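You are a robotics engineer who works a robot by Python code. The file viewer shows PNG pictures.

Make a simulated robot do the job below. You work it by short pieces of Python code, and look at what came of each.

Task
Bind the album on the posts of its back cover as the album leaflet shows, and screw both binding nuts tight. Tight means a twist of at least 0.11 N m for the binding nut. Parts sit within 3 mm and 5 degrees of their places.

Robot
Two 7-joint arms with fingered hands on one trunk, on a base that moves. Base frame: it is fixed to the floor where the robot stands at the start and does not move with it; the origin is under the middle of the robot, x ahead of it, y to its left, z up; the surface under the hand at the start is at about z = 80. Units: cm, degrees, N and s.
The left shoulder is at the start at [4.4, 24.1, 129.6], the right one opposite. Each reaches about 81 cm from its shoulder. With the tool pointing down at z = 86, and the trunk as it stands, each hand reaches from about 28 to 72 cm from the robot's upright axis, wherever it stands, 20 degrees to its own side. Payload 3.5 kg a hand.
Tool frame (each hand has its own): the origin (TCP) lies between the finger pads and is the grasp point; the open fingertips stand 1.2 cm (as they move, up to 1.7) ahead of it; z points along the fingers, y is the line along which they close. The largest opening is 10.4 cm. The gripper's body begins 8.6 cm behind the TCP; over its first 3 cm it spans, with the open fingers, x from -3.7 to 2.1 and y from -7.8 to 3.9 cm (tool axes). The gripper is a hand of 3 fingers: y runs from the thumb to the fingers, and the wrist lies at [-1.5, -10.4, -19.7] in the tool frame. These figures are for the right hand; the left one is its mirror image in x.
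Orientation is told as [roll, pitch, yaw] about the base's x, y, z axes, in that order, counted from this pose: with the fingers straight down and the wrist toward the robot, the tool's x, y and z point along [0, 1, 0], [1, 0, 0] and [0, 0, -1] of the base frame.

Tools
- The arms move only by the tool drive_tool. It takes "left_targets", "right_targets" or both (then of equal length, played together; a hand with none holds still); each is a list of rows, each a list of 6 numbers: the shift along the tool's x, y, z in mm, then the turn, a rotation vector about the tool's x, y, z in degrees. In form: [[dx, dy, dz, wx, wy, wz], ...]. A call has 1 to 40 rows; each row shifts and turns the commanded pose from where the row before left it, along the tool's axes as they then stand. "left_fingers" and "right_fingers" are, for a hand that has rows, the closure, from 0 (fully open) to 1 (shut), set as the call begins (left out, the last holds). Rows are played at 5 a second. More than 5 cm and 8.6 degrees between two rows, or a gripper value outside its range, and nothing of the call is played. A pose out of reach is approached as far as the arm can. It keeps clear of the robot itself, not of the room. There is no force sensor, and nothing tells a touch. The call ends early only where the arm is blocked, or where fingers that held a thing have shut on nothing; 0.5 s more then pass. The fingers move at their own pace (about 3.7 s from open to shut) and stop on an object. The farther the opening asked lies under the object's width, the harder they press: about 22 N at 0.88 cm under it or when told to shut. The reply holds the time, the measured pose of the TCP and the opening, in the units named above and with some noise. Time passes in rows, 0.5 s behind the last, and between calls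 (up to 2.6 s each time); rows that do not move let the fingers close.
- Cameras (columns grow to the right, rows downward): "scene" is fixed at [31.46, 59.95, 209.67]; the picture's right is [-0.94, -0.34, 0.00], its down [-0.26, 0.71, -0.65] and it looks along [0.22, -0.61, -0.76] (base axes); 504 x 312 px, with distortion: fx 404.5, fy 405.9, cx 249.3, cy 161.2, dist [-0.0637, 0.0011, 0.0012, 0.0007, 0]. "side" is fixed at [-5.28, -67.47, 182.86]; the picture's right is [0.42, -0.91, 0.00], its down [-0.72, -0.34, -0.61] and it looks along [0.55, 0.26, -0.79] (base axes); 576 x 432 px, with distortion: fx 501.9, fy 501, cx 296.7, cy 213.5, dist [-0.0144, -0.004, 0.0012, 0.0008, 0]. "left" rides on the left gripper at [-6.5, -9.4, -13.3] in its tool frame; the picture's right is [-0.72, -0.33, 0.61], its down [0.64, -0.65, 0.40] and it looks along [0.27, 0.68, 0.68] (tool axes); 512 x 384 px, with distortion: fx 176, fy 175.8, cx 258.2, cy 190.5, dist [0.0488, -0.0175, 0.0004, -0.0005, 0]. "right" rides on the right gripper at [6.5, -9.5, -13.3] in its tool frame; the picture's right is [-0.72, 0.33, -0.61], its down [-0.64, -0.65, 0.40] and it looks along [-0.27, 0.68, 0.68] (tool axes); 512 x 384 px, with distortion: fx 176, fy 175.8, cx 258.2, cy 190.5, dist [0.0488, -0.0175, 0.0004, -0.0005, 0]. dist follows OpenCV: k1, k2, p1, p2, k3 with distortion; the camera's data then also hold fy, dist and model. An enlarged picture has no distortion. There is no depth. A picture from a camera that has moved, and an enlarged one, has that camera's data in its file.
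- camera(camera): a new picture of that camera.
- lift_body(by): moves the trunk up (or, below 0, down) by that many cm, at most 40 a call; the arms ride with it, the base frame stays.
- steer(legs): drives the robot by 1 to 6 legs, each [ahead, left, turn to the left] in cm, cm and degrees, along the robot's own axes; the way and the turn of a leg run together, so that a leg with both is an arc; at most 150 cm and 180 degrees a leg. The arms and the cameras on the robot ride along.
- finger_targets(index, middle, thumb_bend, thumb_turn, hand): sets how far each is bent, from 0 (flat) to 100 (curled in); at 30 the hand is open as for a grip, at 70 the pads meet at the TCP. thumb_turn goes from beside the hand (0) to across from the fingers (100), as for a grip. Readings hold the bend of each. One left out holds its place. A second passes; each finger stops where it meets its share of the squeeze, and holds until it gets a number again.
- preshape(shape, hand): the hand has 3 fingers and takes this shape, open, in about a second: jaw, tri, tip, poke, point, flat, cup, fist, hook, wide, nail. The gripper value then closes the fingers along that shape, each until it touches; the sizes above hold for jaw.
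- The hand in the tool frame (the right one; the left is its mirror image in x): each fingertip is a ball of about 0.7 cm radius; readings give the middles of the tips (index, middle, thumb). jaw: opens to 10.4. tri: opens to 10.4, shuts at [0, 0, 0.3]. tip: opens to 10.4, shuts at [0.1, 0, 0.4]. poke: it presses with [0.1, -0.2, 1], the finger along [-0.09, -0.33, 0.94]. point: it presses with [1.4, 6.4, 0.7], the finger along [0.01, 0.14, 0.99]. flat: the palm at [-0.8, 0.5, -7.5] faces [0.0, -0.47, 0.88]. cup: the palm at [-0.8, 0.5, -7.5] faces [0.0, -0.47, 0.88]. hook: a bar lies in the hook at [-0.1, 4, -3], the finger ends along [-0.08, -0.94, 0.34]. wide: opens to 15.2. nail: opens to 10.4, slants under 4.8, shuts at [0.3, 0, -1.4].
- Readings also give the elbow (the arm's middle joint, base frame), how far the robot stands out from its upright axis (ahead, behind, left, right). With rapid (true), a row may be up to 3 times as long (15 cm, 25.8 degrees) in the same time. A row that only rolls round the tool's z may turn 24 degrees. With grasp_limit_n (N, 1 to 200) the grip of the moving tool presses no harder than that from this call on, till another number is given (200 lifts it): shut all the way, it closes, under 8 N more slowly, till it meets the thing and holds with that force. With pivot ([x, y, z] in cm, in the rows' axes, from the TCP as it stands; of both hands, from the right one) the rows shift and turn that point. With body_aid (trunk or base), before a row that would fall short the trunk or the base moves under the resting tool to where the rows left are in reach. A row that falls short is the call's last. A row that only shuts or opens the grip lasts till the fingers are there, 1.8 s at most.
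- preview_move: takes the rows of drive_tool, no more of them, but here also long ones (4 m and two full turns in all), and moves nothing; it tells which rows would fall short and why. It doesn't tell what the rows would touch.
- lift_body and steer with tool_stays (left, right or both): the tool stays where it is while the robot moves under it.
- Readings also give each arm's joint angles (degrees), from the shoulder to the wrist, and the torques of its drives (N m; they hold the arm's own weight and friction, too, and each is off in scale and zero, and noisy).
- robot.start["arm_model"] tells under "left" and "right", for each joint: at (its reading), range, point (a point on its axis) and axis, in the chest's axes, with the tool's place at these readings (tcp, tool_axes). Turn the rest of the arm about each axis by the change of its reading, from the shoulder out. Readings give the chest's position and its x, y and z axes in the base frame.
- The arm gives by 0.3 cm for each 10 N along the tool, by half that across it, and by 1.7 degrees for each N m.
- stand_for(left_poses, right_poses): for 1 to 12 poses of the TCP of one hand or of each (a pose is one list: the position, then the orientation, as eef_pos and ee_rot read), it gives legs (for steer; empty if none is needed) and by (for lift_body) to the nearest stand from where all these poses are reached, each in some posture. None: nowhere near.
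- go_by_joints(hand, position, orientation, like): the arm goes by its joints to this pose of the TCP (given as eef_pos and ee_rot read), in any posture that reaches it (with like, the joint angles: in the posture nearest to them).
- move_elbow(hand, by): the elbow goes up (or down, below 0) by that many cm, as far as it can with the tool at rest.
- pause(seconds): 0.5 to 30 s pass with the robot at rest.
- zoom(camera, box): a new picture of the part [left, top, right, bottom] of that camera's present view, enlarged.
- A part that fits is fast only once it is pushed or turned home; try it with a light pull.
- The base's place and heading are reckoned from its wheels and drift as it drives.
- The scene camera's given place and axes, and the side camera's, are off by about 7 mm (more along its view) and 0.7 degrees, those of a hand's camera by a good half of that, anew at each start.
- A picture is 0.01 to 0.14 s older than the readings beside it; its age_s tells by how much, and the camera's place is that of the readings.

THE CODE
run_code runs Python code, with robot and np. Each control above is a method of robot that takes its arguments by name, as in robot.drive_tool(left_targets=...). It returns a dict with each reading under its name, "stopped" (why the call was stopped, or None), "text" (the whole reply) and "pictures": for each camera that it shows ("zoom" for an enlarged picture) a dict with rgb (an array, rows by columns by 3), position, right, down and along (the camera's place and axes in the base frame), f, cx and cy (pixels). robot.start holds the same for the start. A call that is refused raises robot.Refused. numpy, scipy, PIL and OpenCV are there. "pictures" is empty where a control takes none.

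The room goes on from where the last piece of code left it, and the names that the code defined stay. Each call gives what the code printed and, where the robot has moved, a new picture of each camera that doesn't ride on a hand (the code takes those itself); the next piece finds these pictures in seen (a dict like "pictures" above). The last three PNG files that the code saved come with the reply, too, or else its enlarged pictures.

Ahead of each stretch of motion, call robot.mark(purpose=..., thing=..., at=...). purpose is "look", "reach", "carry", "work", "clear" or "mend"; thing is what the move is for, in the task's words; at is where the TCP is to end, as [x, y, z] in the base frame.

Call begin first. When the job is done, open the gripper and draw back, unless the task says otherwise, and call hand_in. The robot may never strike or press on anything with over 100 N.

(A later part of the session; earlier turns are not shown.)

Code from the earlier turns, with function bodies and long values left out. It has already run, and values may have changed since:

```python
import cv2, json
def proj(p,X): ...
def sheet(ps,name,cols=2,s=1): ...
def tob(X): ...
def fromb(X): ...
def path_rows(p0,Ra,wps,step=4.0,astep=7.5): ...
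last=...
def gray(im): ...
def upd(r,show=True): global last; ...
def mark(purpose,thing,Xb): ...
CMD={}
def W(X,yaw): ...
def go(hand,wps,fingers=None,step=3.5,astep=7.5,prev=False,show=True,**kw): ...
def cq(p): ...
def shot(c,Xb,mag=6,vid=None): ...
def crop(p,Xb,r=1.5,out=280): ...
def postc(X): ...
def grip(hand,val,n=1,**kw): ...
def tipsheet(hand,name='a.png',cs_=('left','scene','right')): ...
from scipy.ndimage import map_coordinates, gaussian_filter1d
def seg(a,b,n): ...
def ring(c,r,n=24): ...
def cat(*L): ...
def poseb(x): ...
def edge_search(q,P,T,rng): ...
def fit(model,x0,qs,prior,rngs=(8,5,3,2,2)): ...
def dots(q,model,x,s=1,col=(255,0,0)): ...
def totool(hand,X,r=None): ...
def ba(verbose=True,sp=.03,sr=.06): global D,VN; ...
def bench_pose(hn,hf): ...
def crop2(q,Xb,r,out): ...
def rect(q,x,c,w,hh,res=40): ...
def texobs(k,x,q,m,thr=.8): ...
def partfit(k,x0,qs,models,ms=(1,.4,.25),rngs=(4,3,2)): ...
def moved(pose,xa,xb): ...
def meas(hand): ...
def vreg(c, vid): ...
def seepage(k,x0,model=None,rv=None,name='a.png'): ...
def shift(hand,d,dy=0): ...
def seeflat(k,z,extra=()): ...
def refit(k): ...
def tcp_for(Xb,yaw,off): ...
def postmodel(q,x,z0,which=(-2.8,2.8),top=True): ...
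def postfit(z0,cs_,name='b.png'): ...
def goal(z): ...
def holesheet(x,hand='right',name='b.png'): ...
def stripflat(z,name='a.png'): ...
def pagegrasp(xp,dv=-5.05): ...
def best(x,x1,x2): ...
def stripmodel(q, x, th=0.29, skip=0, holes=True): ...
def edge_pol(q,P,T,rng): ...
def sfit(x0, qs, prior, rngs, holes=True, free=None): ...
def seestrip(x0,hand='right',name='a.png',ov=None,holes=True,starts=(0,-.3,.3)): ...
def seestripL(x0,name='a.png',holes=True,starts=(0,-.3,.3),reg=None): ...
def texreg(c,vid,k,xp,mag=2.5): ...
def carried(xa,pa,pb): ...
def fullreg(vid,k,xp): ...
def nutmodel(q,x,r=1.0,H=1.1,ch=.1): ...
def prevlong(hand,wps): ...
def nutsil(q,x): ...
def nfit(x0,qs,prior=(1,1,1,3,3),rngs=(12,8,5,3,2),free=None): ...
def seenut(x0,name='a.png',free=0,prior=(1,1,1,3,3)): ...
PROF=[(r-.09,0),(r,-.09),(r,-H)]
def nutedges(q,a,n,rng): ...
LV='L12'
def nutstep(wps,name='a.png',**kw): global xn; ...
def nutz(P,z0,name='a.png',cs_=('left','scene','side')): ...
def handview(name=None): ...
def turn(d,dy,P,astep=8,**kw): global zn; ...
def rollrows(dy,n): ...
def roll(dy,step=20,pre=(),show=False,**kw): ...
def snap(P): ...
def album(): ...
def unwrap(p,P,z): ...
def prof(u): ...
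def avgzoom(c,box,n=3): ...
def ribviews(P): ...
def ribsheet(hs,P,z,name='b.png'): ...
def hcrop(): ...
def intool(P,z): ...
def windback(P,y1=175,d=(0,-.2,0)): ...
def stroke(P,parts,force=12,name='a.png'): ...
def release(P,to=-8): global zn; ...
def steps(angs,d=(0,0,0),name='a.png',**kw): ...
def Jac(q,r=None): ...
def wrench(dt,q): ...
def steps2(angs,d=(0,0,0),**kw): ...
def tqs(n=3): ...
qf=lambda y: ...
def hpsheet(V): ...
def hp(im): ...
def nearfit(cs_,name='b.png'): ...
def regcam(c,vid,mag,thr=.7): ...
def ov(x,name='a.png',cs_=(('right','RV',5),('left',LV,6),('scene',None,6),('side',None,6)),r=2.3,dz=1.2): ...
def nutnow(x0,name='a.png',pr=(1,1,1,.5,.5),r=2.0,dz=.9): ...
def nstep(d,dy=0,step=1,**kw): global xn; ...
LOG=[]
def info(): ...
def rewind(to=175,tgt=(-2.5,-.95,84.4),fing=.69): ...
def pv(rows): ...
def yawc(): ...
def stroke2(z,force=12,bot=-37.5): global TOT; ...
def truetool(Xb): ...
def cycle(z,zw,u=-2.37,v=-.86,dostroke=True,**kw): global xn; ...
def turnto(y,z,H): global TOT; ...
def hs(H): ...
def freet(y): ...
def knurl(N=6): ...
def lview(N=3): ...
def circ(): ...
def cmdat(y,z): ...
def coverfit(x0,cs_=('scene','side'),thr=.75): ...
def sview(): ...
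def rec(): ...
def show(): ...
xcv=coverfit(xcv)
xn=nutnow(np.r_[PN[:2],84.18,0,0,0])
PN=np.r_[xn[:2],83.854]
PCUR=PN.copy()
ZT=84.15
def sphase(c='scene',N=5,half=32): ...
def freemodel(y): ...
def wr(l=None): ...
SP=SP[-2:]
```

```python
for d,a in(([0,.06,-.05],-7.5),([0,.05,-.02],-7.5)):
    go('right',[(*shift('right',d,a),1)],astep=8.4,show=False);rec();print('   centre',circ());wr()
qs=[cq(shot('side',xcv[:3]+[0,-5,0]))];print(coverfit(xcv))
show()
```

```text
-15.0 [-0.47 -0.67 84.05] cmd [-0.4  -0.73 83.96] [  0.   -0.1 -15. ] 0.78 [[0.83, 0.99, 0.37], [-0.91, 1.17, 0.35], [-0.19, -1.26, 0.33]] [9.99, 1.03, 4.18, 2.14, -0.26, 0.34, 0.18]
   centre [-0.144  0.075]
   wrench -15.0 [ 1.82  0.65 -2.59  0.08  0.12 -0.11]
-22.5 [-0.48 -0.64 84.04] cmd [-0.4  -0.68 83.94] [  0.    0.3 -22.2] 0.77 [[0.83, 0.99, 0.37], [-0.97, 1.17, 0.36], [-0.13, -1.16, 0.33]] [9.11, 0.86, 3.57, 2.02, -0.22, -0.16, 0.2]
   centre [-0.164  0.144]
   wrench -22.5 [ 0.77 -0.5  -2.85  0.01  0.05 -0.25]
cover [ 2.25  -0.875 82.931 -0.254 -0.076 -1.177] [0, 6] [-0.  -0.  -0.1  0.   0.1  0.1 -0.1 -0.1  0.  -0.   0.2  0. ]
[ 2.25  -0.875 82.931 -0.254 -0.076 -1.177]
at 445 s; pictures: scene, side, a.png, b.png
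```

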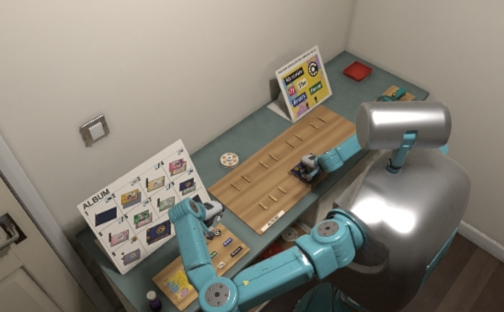

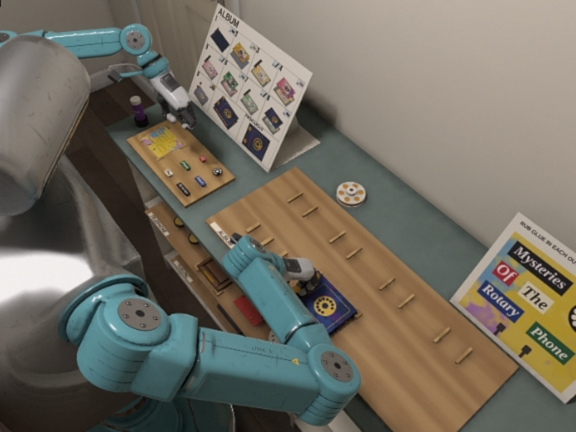

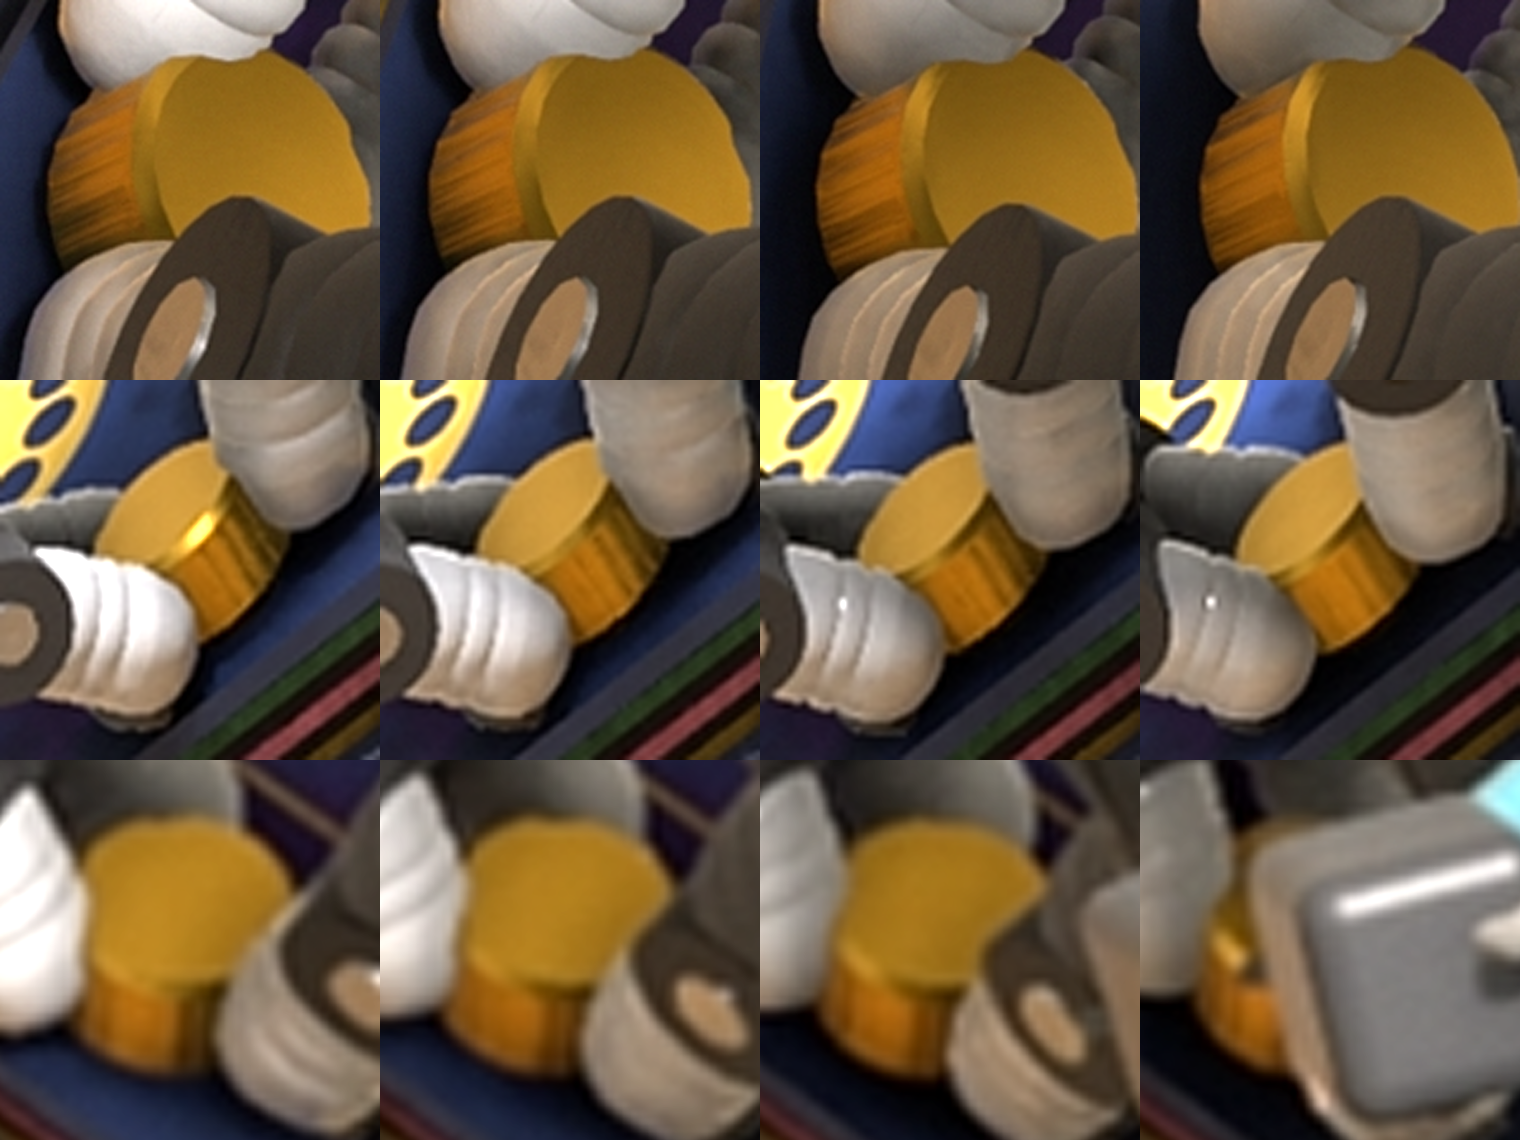

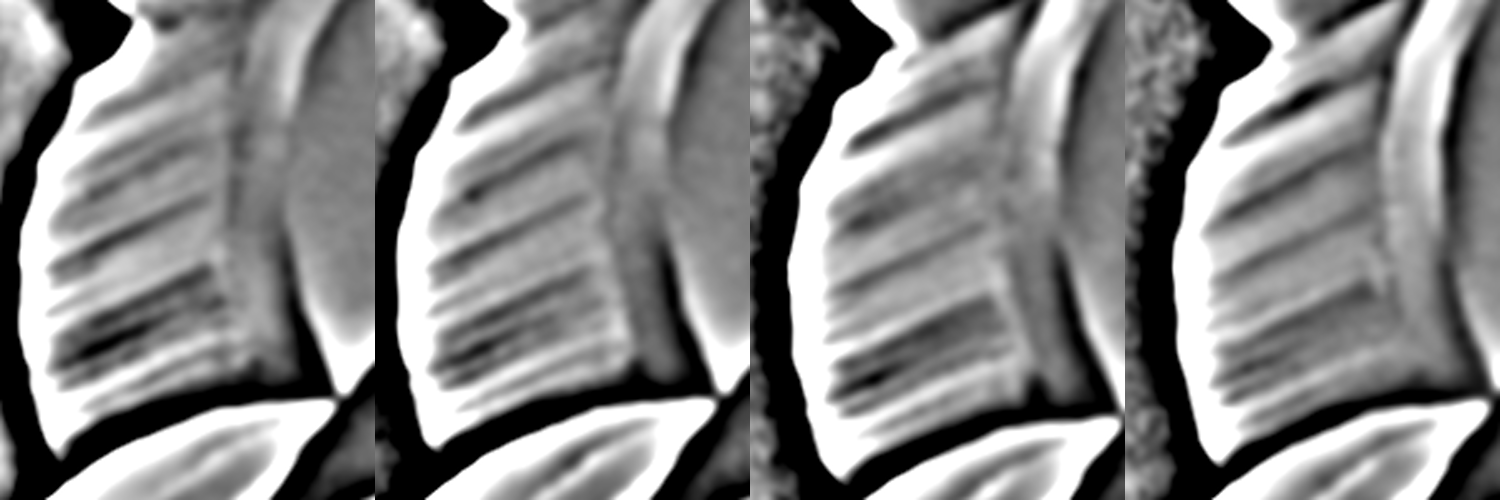

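```python
Ta=tqs(1);qa=last['right_joint angles']
mark('clear','binding nut',tob(CMD['right'][0])+[0,0,.15])
upd(robot.drive_tool(right_targets=[[0]*6],right_fingers=.70),False);rec()
Tb=tqs(1)
print(wrench(Ta.mean(0)-Tb.mean(0),qa));show()
```

```text
[[ 9.11  0.86  3.57  2.02 -0.22 -0.16  0.2 ]
 [ 9.43  0.6   3.71  2.22 -0.35 -0.08  0.13]] [ -0.1    0.2  -47.75] [ 57.55  37.65 -87.75 121.45  17.   -97.3  103.8 ] [[0.94, 1.05, 0.43], [-1.0, 1.05, 0.39], [-0.13, -1.16, 0.33]]
-22.5 [-0.46 -0.66 84.11] cmd [-0.4  -0.68 83.94] [ -0.2  -0.5 -22.7] 3.47 [[0.74, 2.32, 0.39], [-0.9, 2.46, 0.43], [-0.03, -2.33, 0.25]] [8.94, 0.76, 3.15, 2.36, 0.01, -0.03, -0.02]
[[ 8.94  0.76  3.15  2.36  0.01 -0.03 -0.02]
 [ 8.99  1.    3.25  2.62  0.07  0.1   0.06]] [ -0.2  -0.5 -48.1] [ 57.5   37.35 -87.9  121.3   16.5  -97.9  104.2 ] [[0.74, 2.32, 0.39], [-0.89, 2.37, 0.42], [-0.03, -2.33, 0.25]]
(array([ 1.161, -0.109,  0.293, -0.041, -0.03 , -0.167]), array([0.623, 0.525, 0.804, 0.095, 0.09 , 0.063]))
at 449 s; pictures: scene, side, a.png, b.png
```

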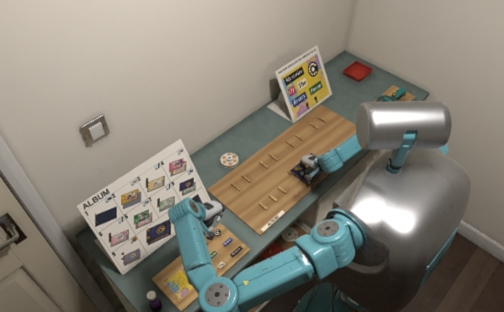

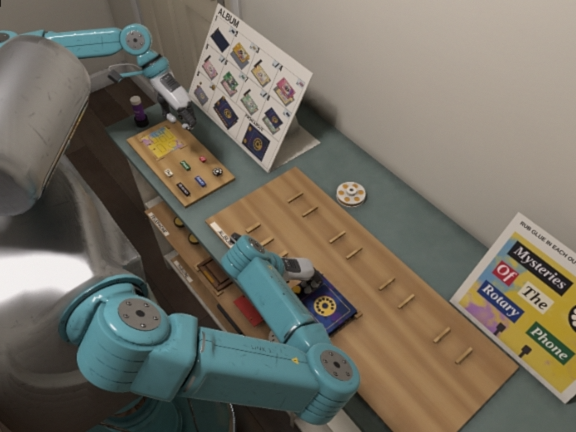

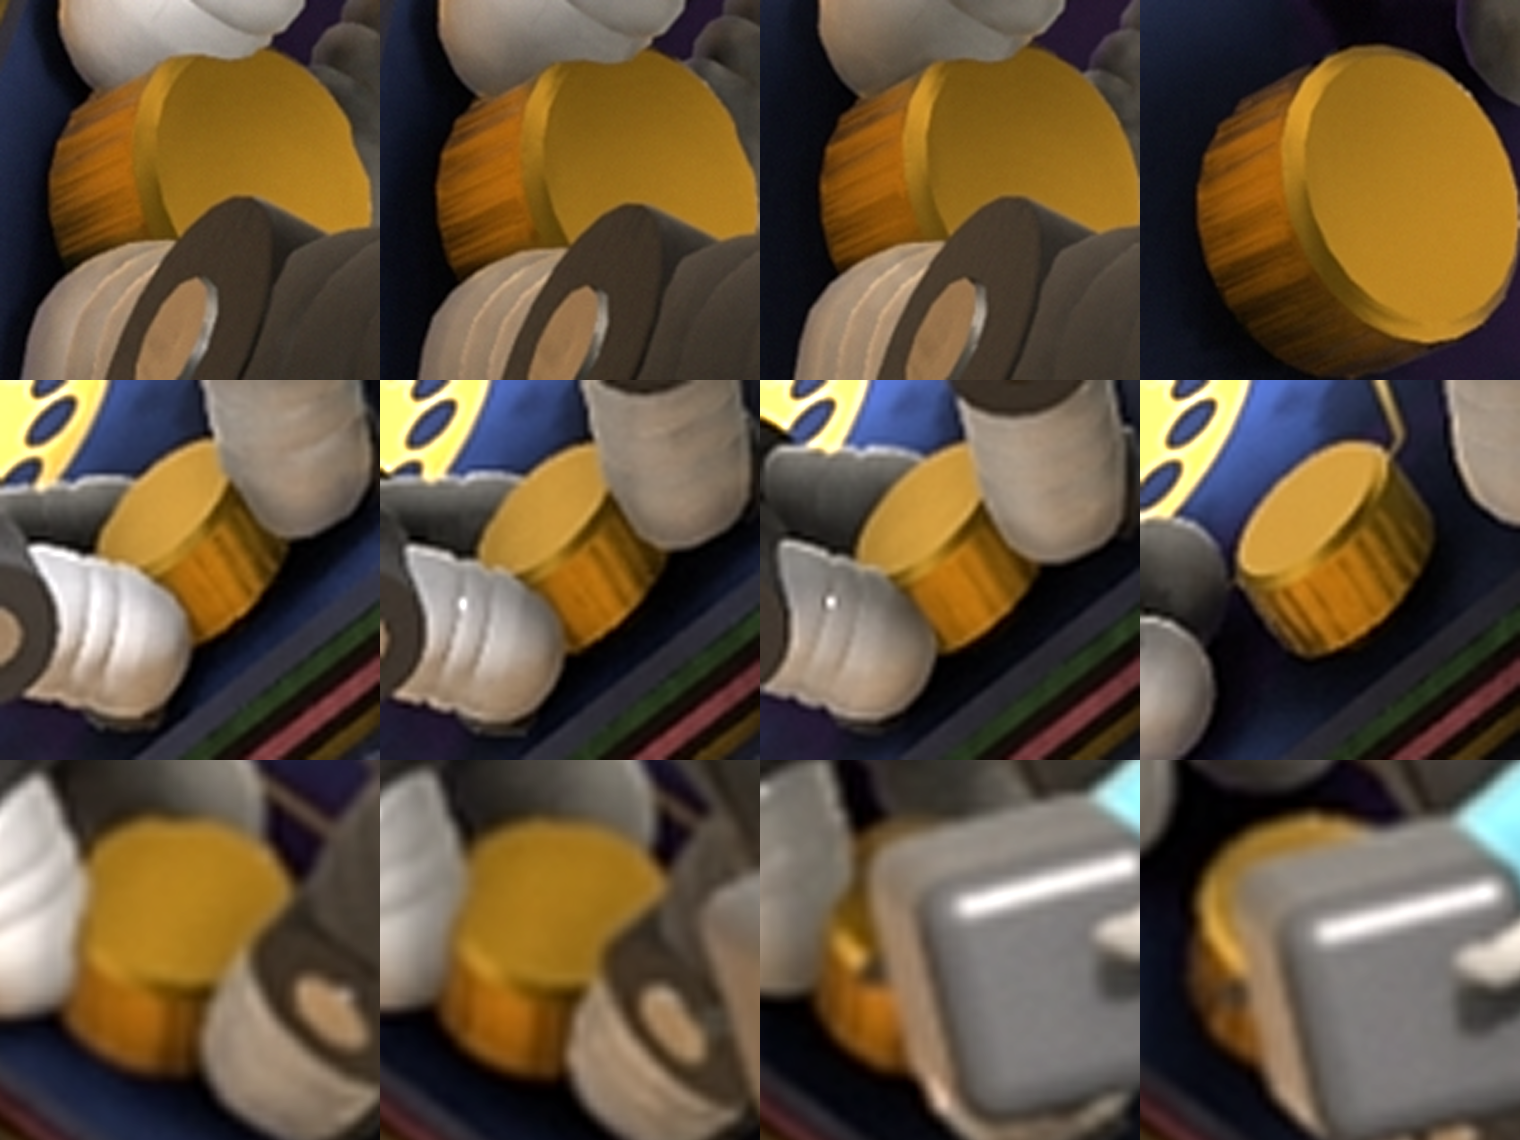

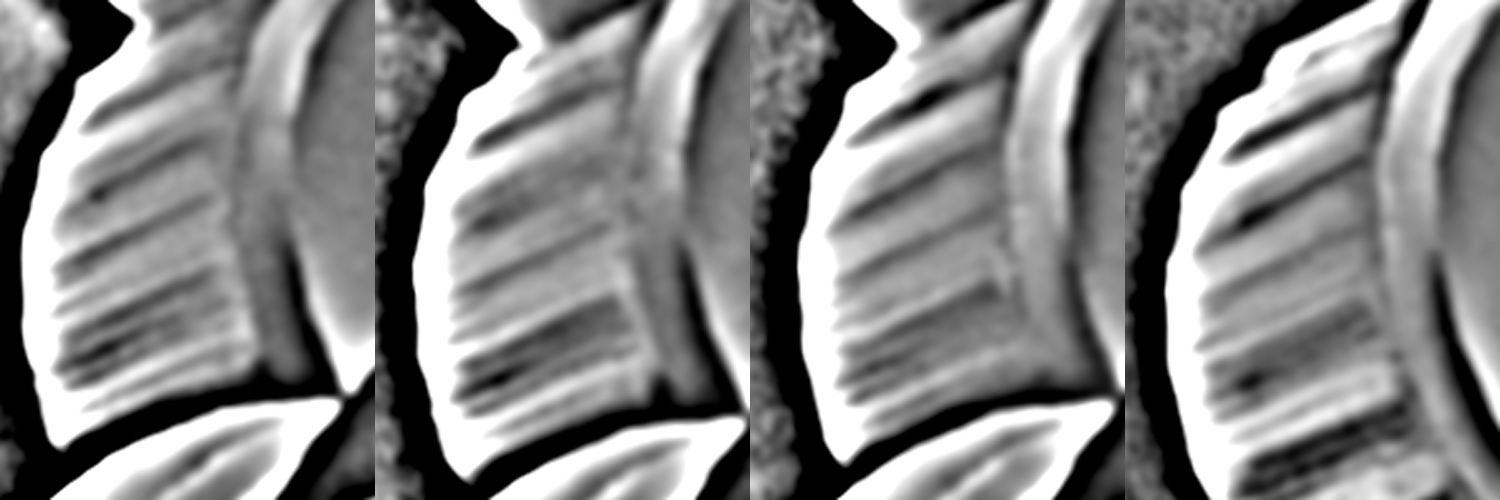

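```python
def rewind2(to,tgt,lift=84.55,fingers=None):
    p,R=CMD['right'];c=tob(p);y0=yawc();dy=to-y0-16;n=int(np.ceil(dy/20))
    w1=W([c[0],c[1],lift],y0+8);w2=W([c[0],c[1],lift],to-8);w3=W(tgt,to)
    rows=path_rows(p,R,[w1],3,8.4)+rollrows(dy,n)+path_rows(*w2,[w3],3,8.4)
    t=pv(rows);print(t)
    if 'every row' not in t: return False
    kw={} if fingers is None else dict(right_fingers=fingers)
    upd(robot.drive_tool(right_targets=[list(map(float,r)) for r in rows],**kw),False);CMD['right']=w3;info();print(last['right_joint angles'],[l for l in last['text'].split('\n') if 'reach' in l]);return True
mark('work','binding nut',[-.5,-.98,84.12])
rewind2(70,[-.4,-1.03,84.2])
xcv=coverfit(xcv)
xn=nutnow(np.r_[PN[:2],84.14,0,0,0]);print(truetool(xn[:3]))
```

```text
every row is in reach
70.0 [-0.52 -1.13 84.06] cmd [-0.4  -1.03 84.2 ] [-0.3 -0.2 69.8] 3.36 [[0.74, 2.32, 0.39], [-0.87, 2.35, 0.4], [-0.03, -2.33, 0.25]] [10.86, -0.72, 5.02, 1.04, 0.24, 0.47, 0.0]
[91.1, 50.7, -121.0, 109.5, 82.8, -21.8, -14.0] []
cover [ 2.143 -0.854 82.931 -0.254 -0.076 -0.437] [1, 0] [ 0. -0.]
none
reg right 5 [ 0.054  0.018  0.018  0.01  -0.004 -0.057] 0.3
nut [-0.461 -0.877 84.156  0.036  0.   ] [43, 7, 75, 0] 0.38 rel [0.045 0.089] tool [ 0.027  0.257 -0.095]
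[ 0.002  0.228 -0.183]
at 451 s; pictures: scene, side, a.png
```

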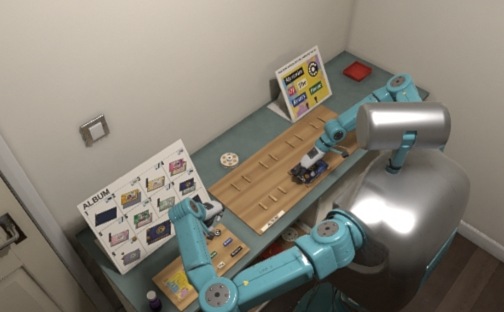

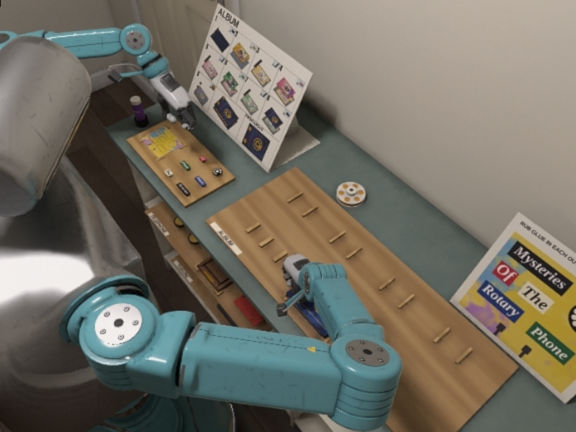

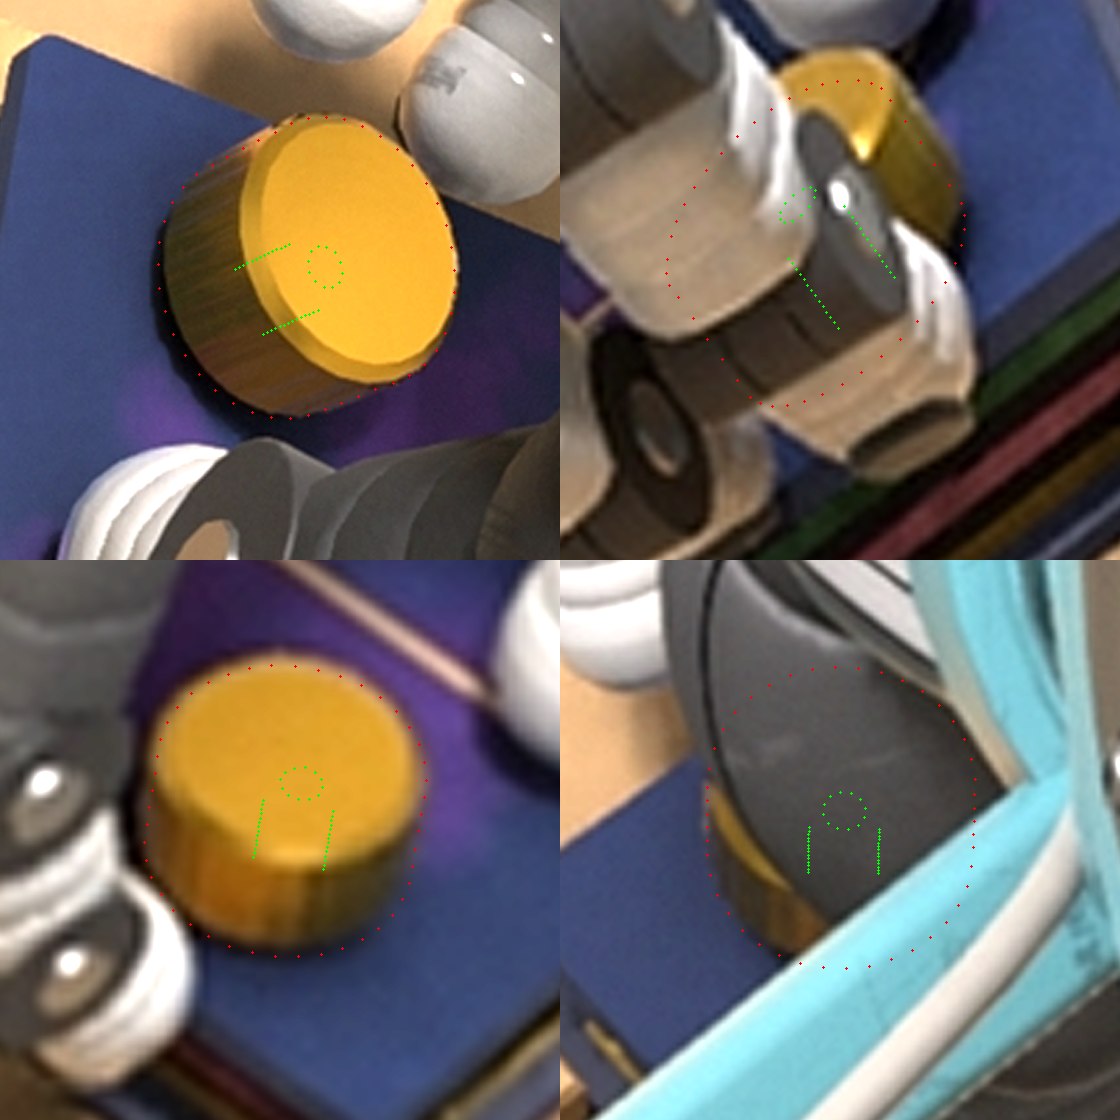

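```python
V=[];free70=np.array(last['right_joint torques'])
def freemodel(y):
    Y=[-35,-27.5,17.5,47.5,55,70];T=np.array([[9.8,.2,3.75,3.1,-.46,-.05,.025],[9.6,.15,3.85,3.15,-.48,-.01,.03],[10,.9,4.45,2.4,-.38,.35,.025],[10.2,.9,4.8,1.78,-.13,.6,.02],[10.6,.6,4.8,1.7,0,.56,.025],[10.9,.2,5,1.3,.2,.5,.025]])
    return np.array([np.interp(y,Y,T[:,i]) for i in range(7)])
go('right',[(*shift('right',[.04,.08,.02]),1)]*9,fingers=1.,grasp_limit_n=200,show=False);rec();print('   centre',circ());wr()
for X,y in(([-.39,-.96,84.15],47.5),([-.41,-.95,84.1],25)):
    go('right',[(X,y,1)],astep=7.6,show=False);rec();print('   centre',circ());wr()
    if circ()[0]<-.3:break
else:
    go('right',[([-.41,-.92,84.09],17.5,1)],astep=7.6,show=False);rec();print('   centre',circ());wr()
show()
```

```text
70.0 [-0.43 -1.03 84.02] cmd [-0.36 -0.95 84.22] [-0.3 -0.1 69.8] 1.17 [[0.91, 1.14, 0.25], [-0.91, 1.06, 0.42], [-0.01, -1.33, 0.2]] [11.95, -0.53, 5.12, 1.35, 0.23, 0.67, 0.07]
   centre [0.046 0.056]
   wrench 70.0 [ 0.39  0.69  0.52 -0.03  0.02 -0.04]
47.5 [-0.41 -1.2  84.05] cmd [-0.39 -0.96 84.15] [-0.4 -0.1 47.2] 0.97 [[0.97, 1.17, 0.26], [-0.79, 1.01, 0.4], [-0.19, -1.23, 0.22]] [10.41, -0.81, 5.34, 3.76, 0.25, 1.07, 0.31]
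   centre [0.183 0.07 ]
   wrench 47.5 [-2.74  2.26  3.23 -0.1  -0.02 -0.23]
25.0 [-0.43 -1.02 84.06] cmd [-0.41 -0.95 84.1 ] [-0.2  0.  25.2] 0.9 [[0.97, 1.17, 0.26], [-0.95, 0.94, 0.4], [-0.25, -1.2, 0.23]] [10.25, -0.22, 5.38, 3.06, -0.32, 0.93, 0.22]
   centre [0.124 0.107]
   wrench 25.0 [ 0.14  2.42  1.24  0.    0.   -0.12]
17.5 [-0.46 -0.98 84.09] cmd [-0.41 -0.92 84.09] [-0.1 -0.4 17.7] 1.03 [[0.85, 1.17, 0.4], [-0.95, 0.94, 0.4], [-0.19, -1.2, 0.2]] [10.53, 1.0, 5.87, 3.16, -0.57, 0.38, 0.27]
   centre [0.072 0.098]
   wrench 17.5 [-0.83 -0.05  4.27  0.   -0.02 -0.27]
at 457 s; pictures: scene, side, a.png, b.png
```

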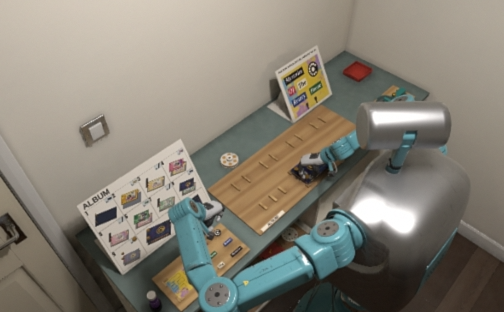

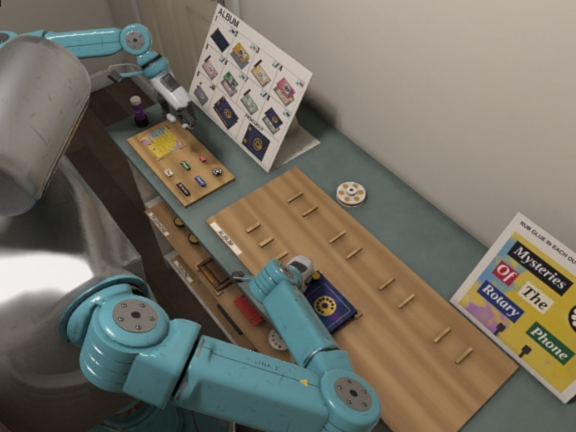

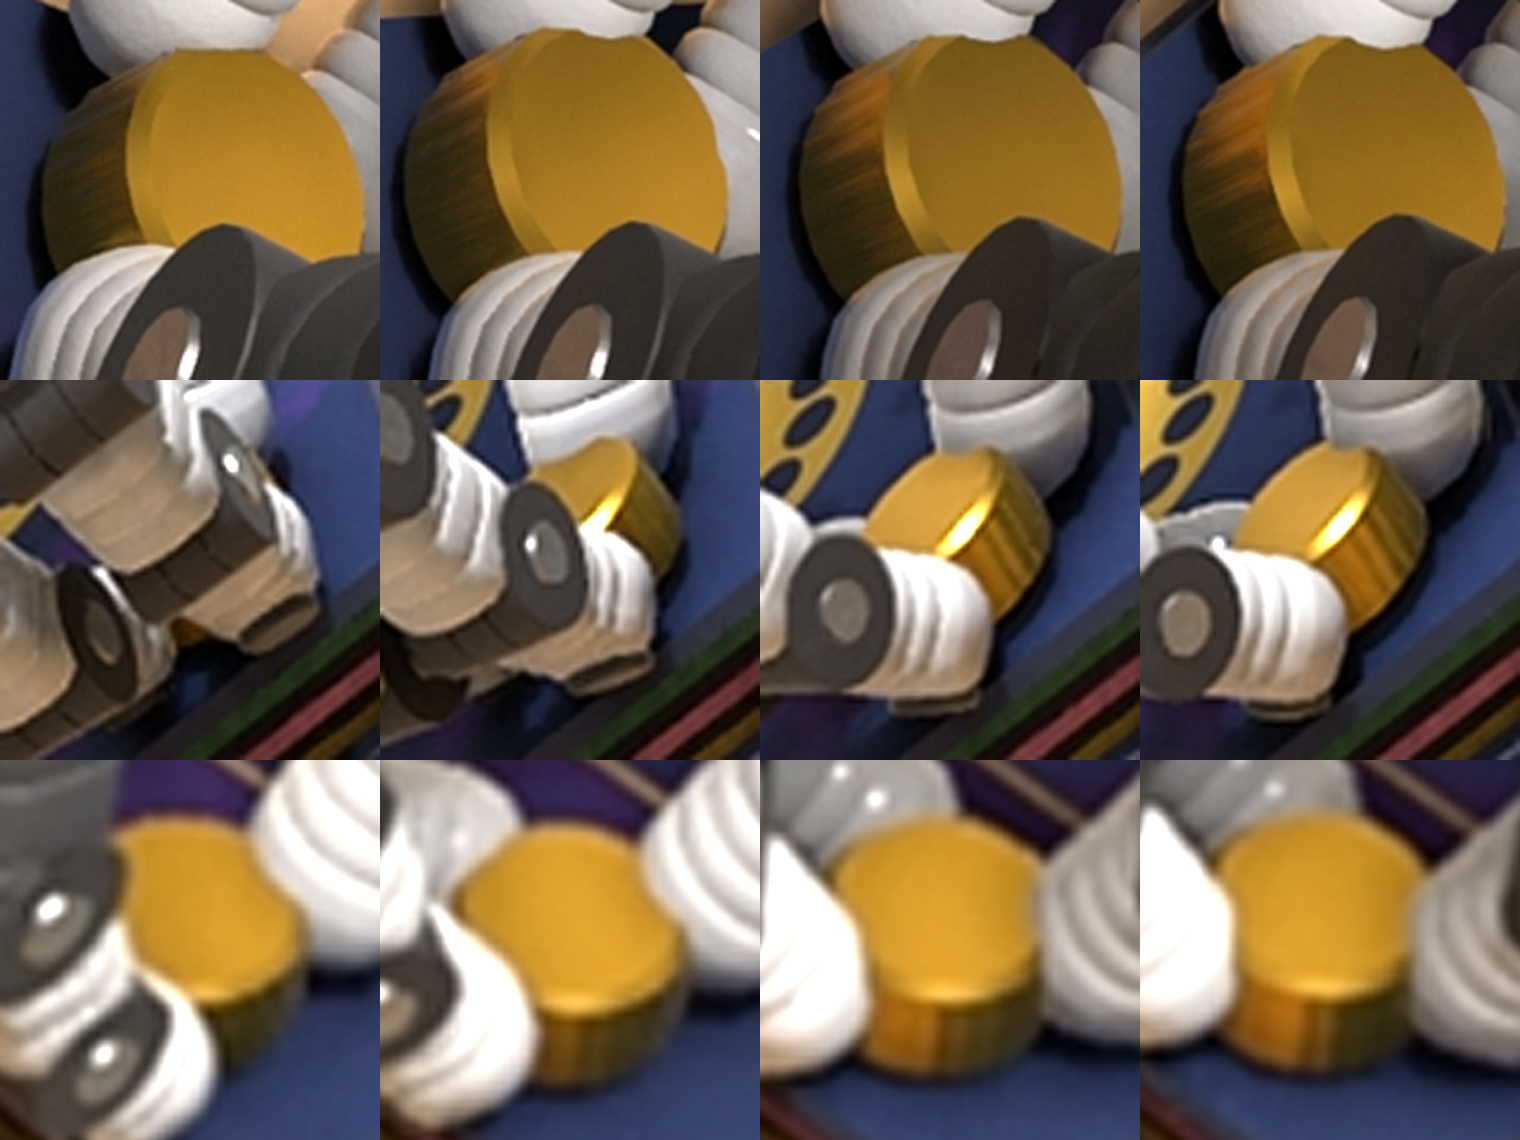

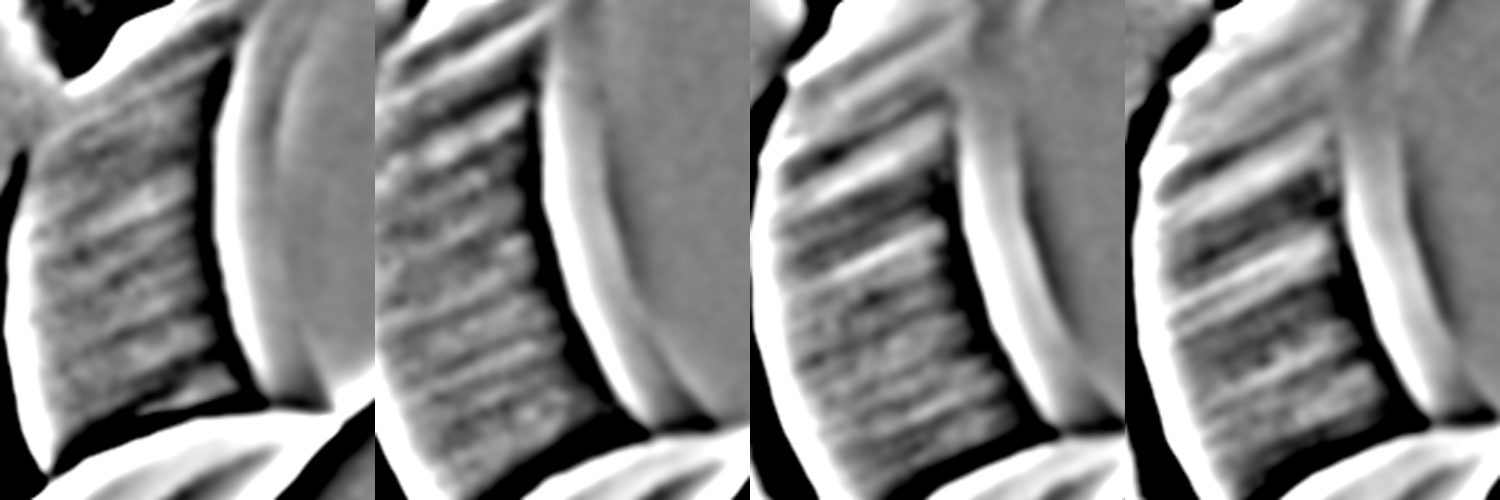

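```python
for X,y in(([-.41,-.82,84.05],-5),([-.4,-.74,84.04],-20),([-.39,-.71,84.04],-27.5)):
    go('right',[(X,y,1)],astep=7.6,show=False);rec();print('   centre',circ());wr()
    if circ()[0]<-.3:break
show()
```

```text
-5.0 [-0.57 -0.92 84.04] cmd [-0.41 -0.82 84.05] [-0.1 -0.1 -4.7] 1.06 [[0.85, 1.17, 0.4], [-0.95, 0.94, 0.4], [0.16, -1.18, 0.24]] [10.35, 0.28, 4.48, 2.75, -0.21, 0.32, 0.24]
   centre [0.069 0.123]
   wrench -5.0 [-0.01  1.03  0.17  0.03  0.09 -0.21]
-20.0 [-0.24 -0.86 84.27] cmd [-0.4  -0.74 84.04] [  0.   -0.5 -20.1] 0.62 [[0.8, 0.73, 0.17], [-0.89, 0.59, 0.23], [1.17, 0.15, -0.24]] [6.64, -0.72, 1.98, 4.49, 1.1, 0.28, 0.0]
   centre [ 0.024 -0.173]
   wrench -20.0 [-6.65  1.89 -1.39  0.03  0.03 -0.1 ]
-27.5 [-0.13 -0.91 84.37] cmd [-0.39 -0.71 84.04] [  0.   -0.7 -27.9] 0.3 [[0.79, 0.76, 0.29], [-0.6, 0.59, 0.34], [1.14, 0.22, -0.17]] [5.59, -3.14, 0.84, 4.54, 1.77, 0.69, 0.0]
   centre [ 0.18  -0.019]
   wrench -27.5 [-7.67  4.94 -4.77 -0.05  0.08 -0.19]
at 459 s; pictures: scene, side, a.png, b.png
```

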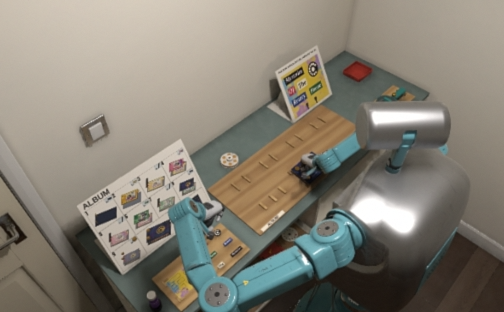

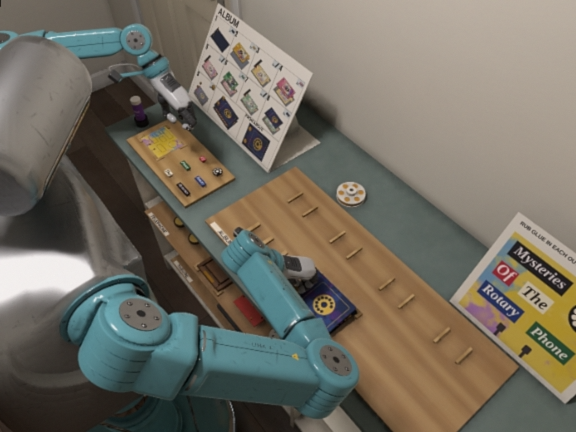

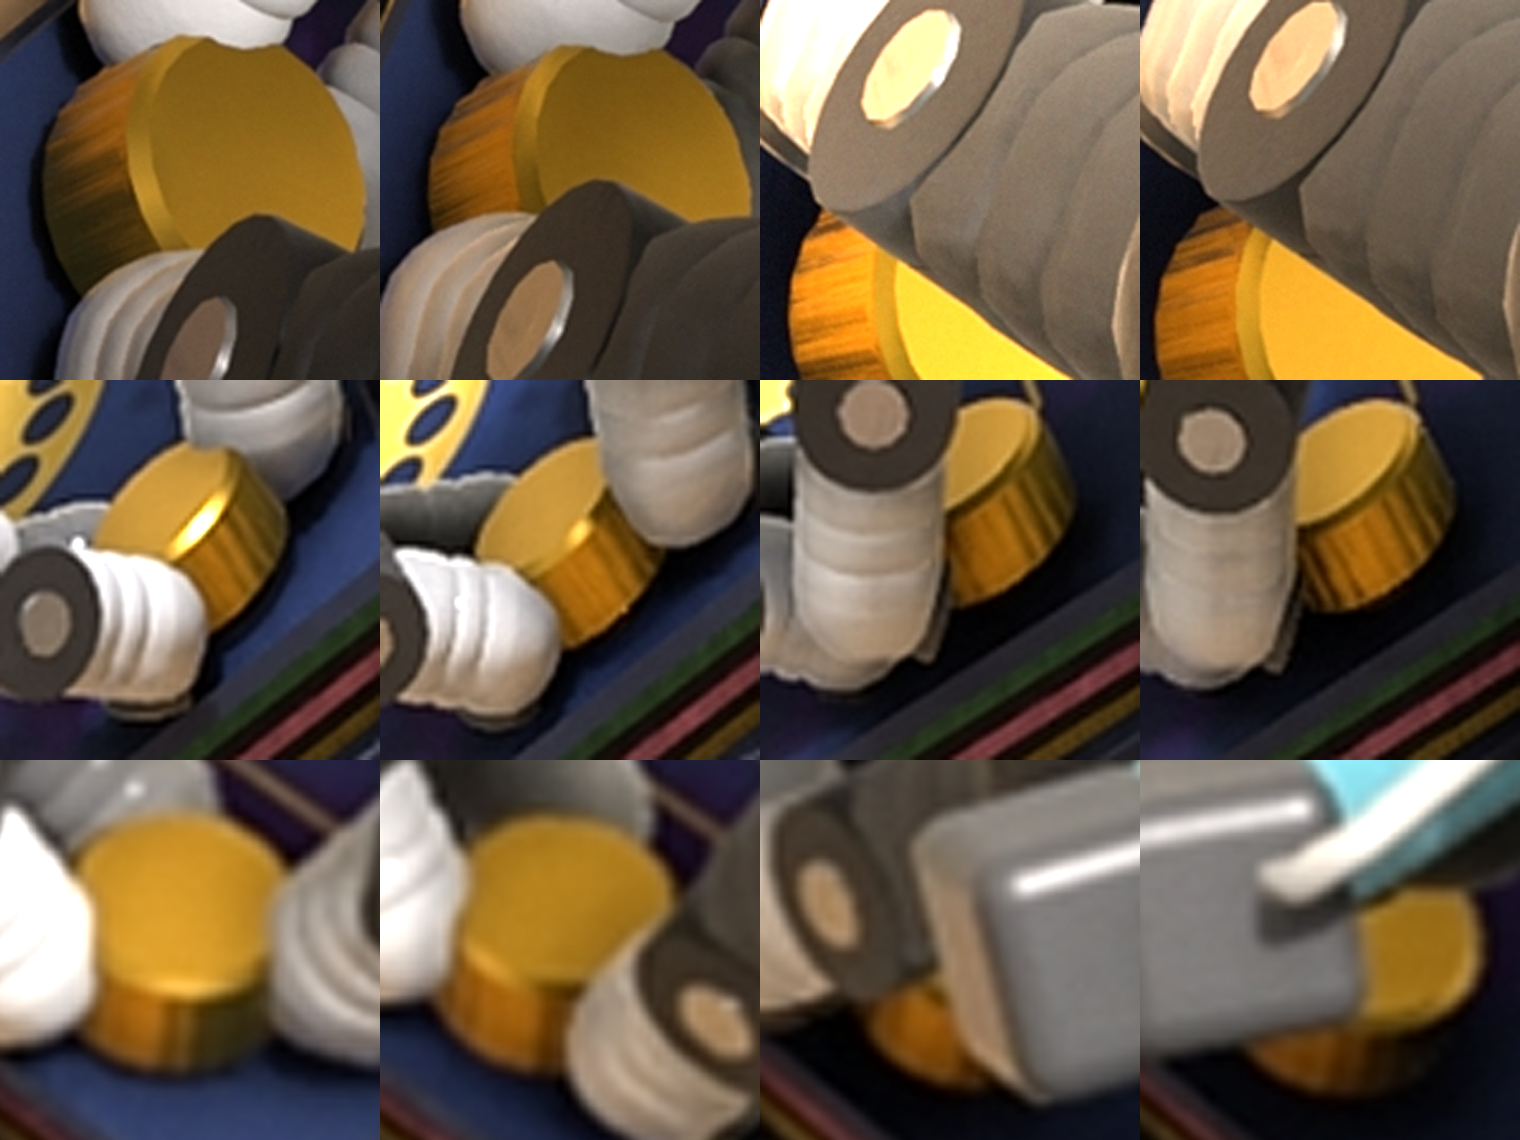

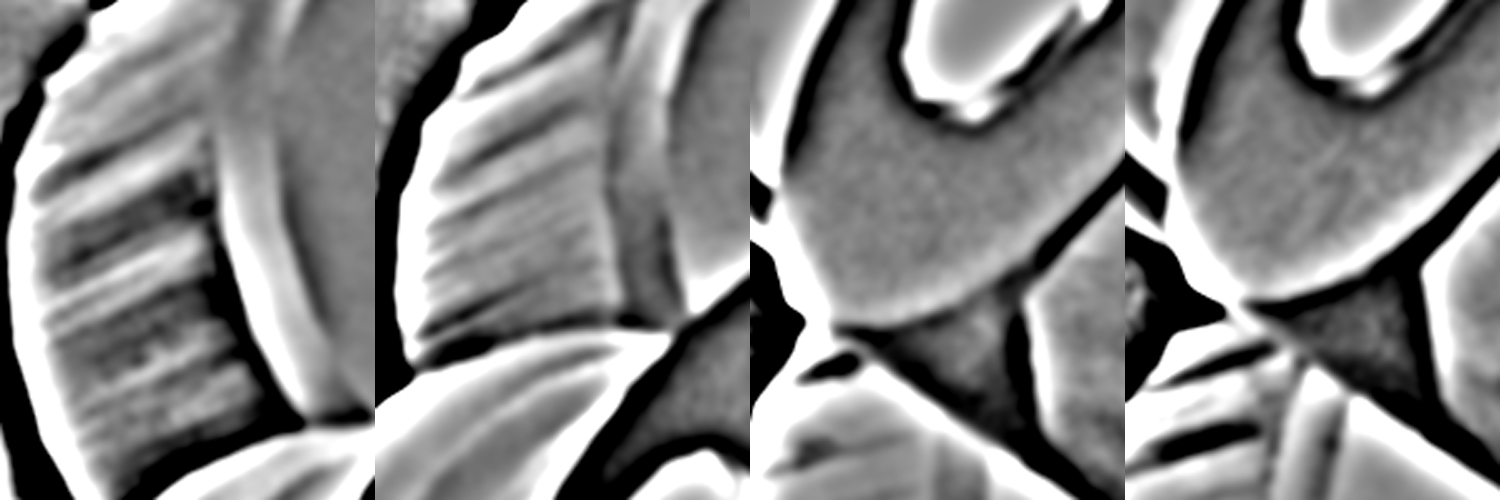

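```python
mark('mend','binding nut',tob(CMD['right'][0]))
upd(robot.finger_targets(index=59,middle=59,thumb_bend=55,thumb_turn=91,hand='right'),False);rec();print(last['right_bend']);wr()
xcv=coverfit(xcv)
Pm=np.array([1.5,-4,83])
sheet([shot(c,Pm,6 if c!='right' else 2,None) for c in('left','scene','side','right')],'b.png',2);print(PROF)
sheet([np.clip(crop(shot('left',P,6,LV),P,1.8,600)['rgb']*2.2,0,255) for P in(np.array([-.6,-.95,83.6]),np.array([5,-1,83.6]))],'a.png',2)
```

```text
-27.5 [-0.67 -0.59 84.43] cmd [-0.39 -0.71 84.04] [  0.   -0.4 -27.7] 3.62 [[0.64, 2.09, 0.36], [-0.52, 2.3, 0.46], [1.21, -3.01, 0.36]] [9.39, 1.06, 3.11, 1.72, -0.35, 0.33, 0.1]
[59.0, 57.0, 55.0, 94.0]
   wrench -27.5 [ 3.14  0.16 -5.92  0.05  0.05 -0.03]
cover [ 2.042 -0.645 82.931 -0.256 -0.081  1.289] [0, 6] [ 0.3 -0.3 -0.6  1.   1.5 -1.6 -0.3  0.2  0.9 -0.9 -0.4  0.4]
[(0.86, 0), (0.95, -0.09), (0.95, -1.05)]
at 461 s; pictures: scene, side, b.png, a.png
```

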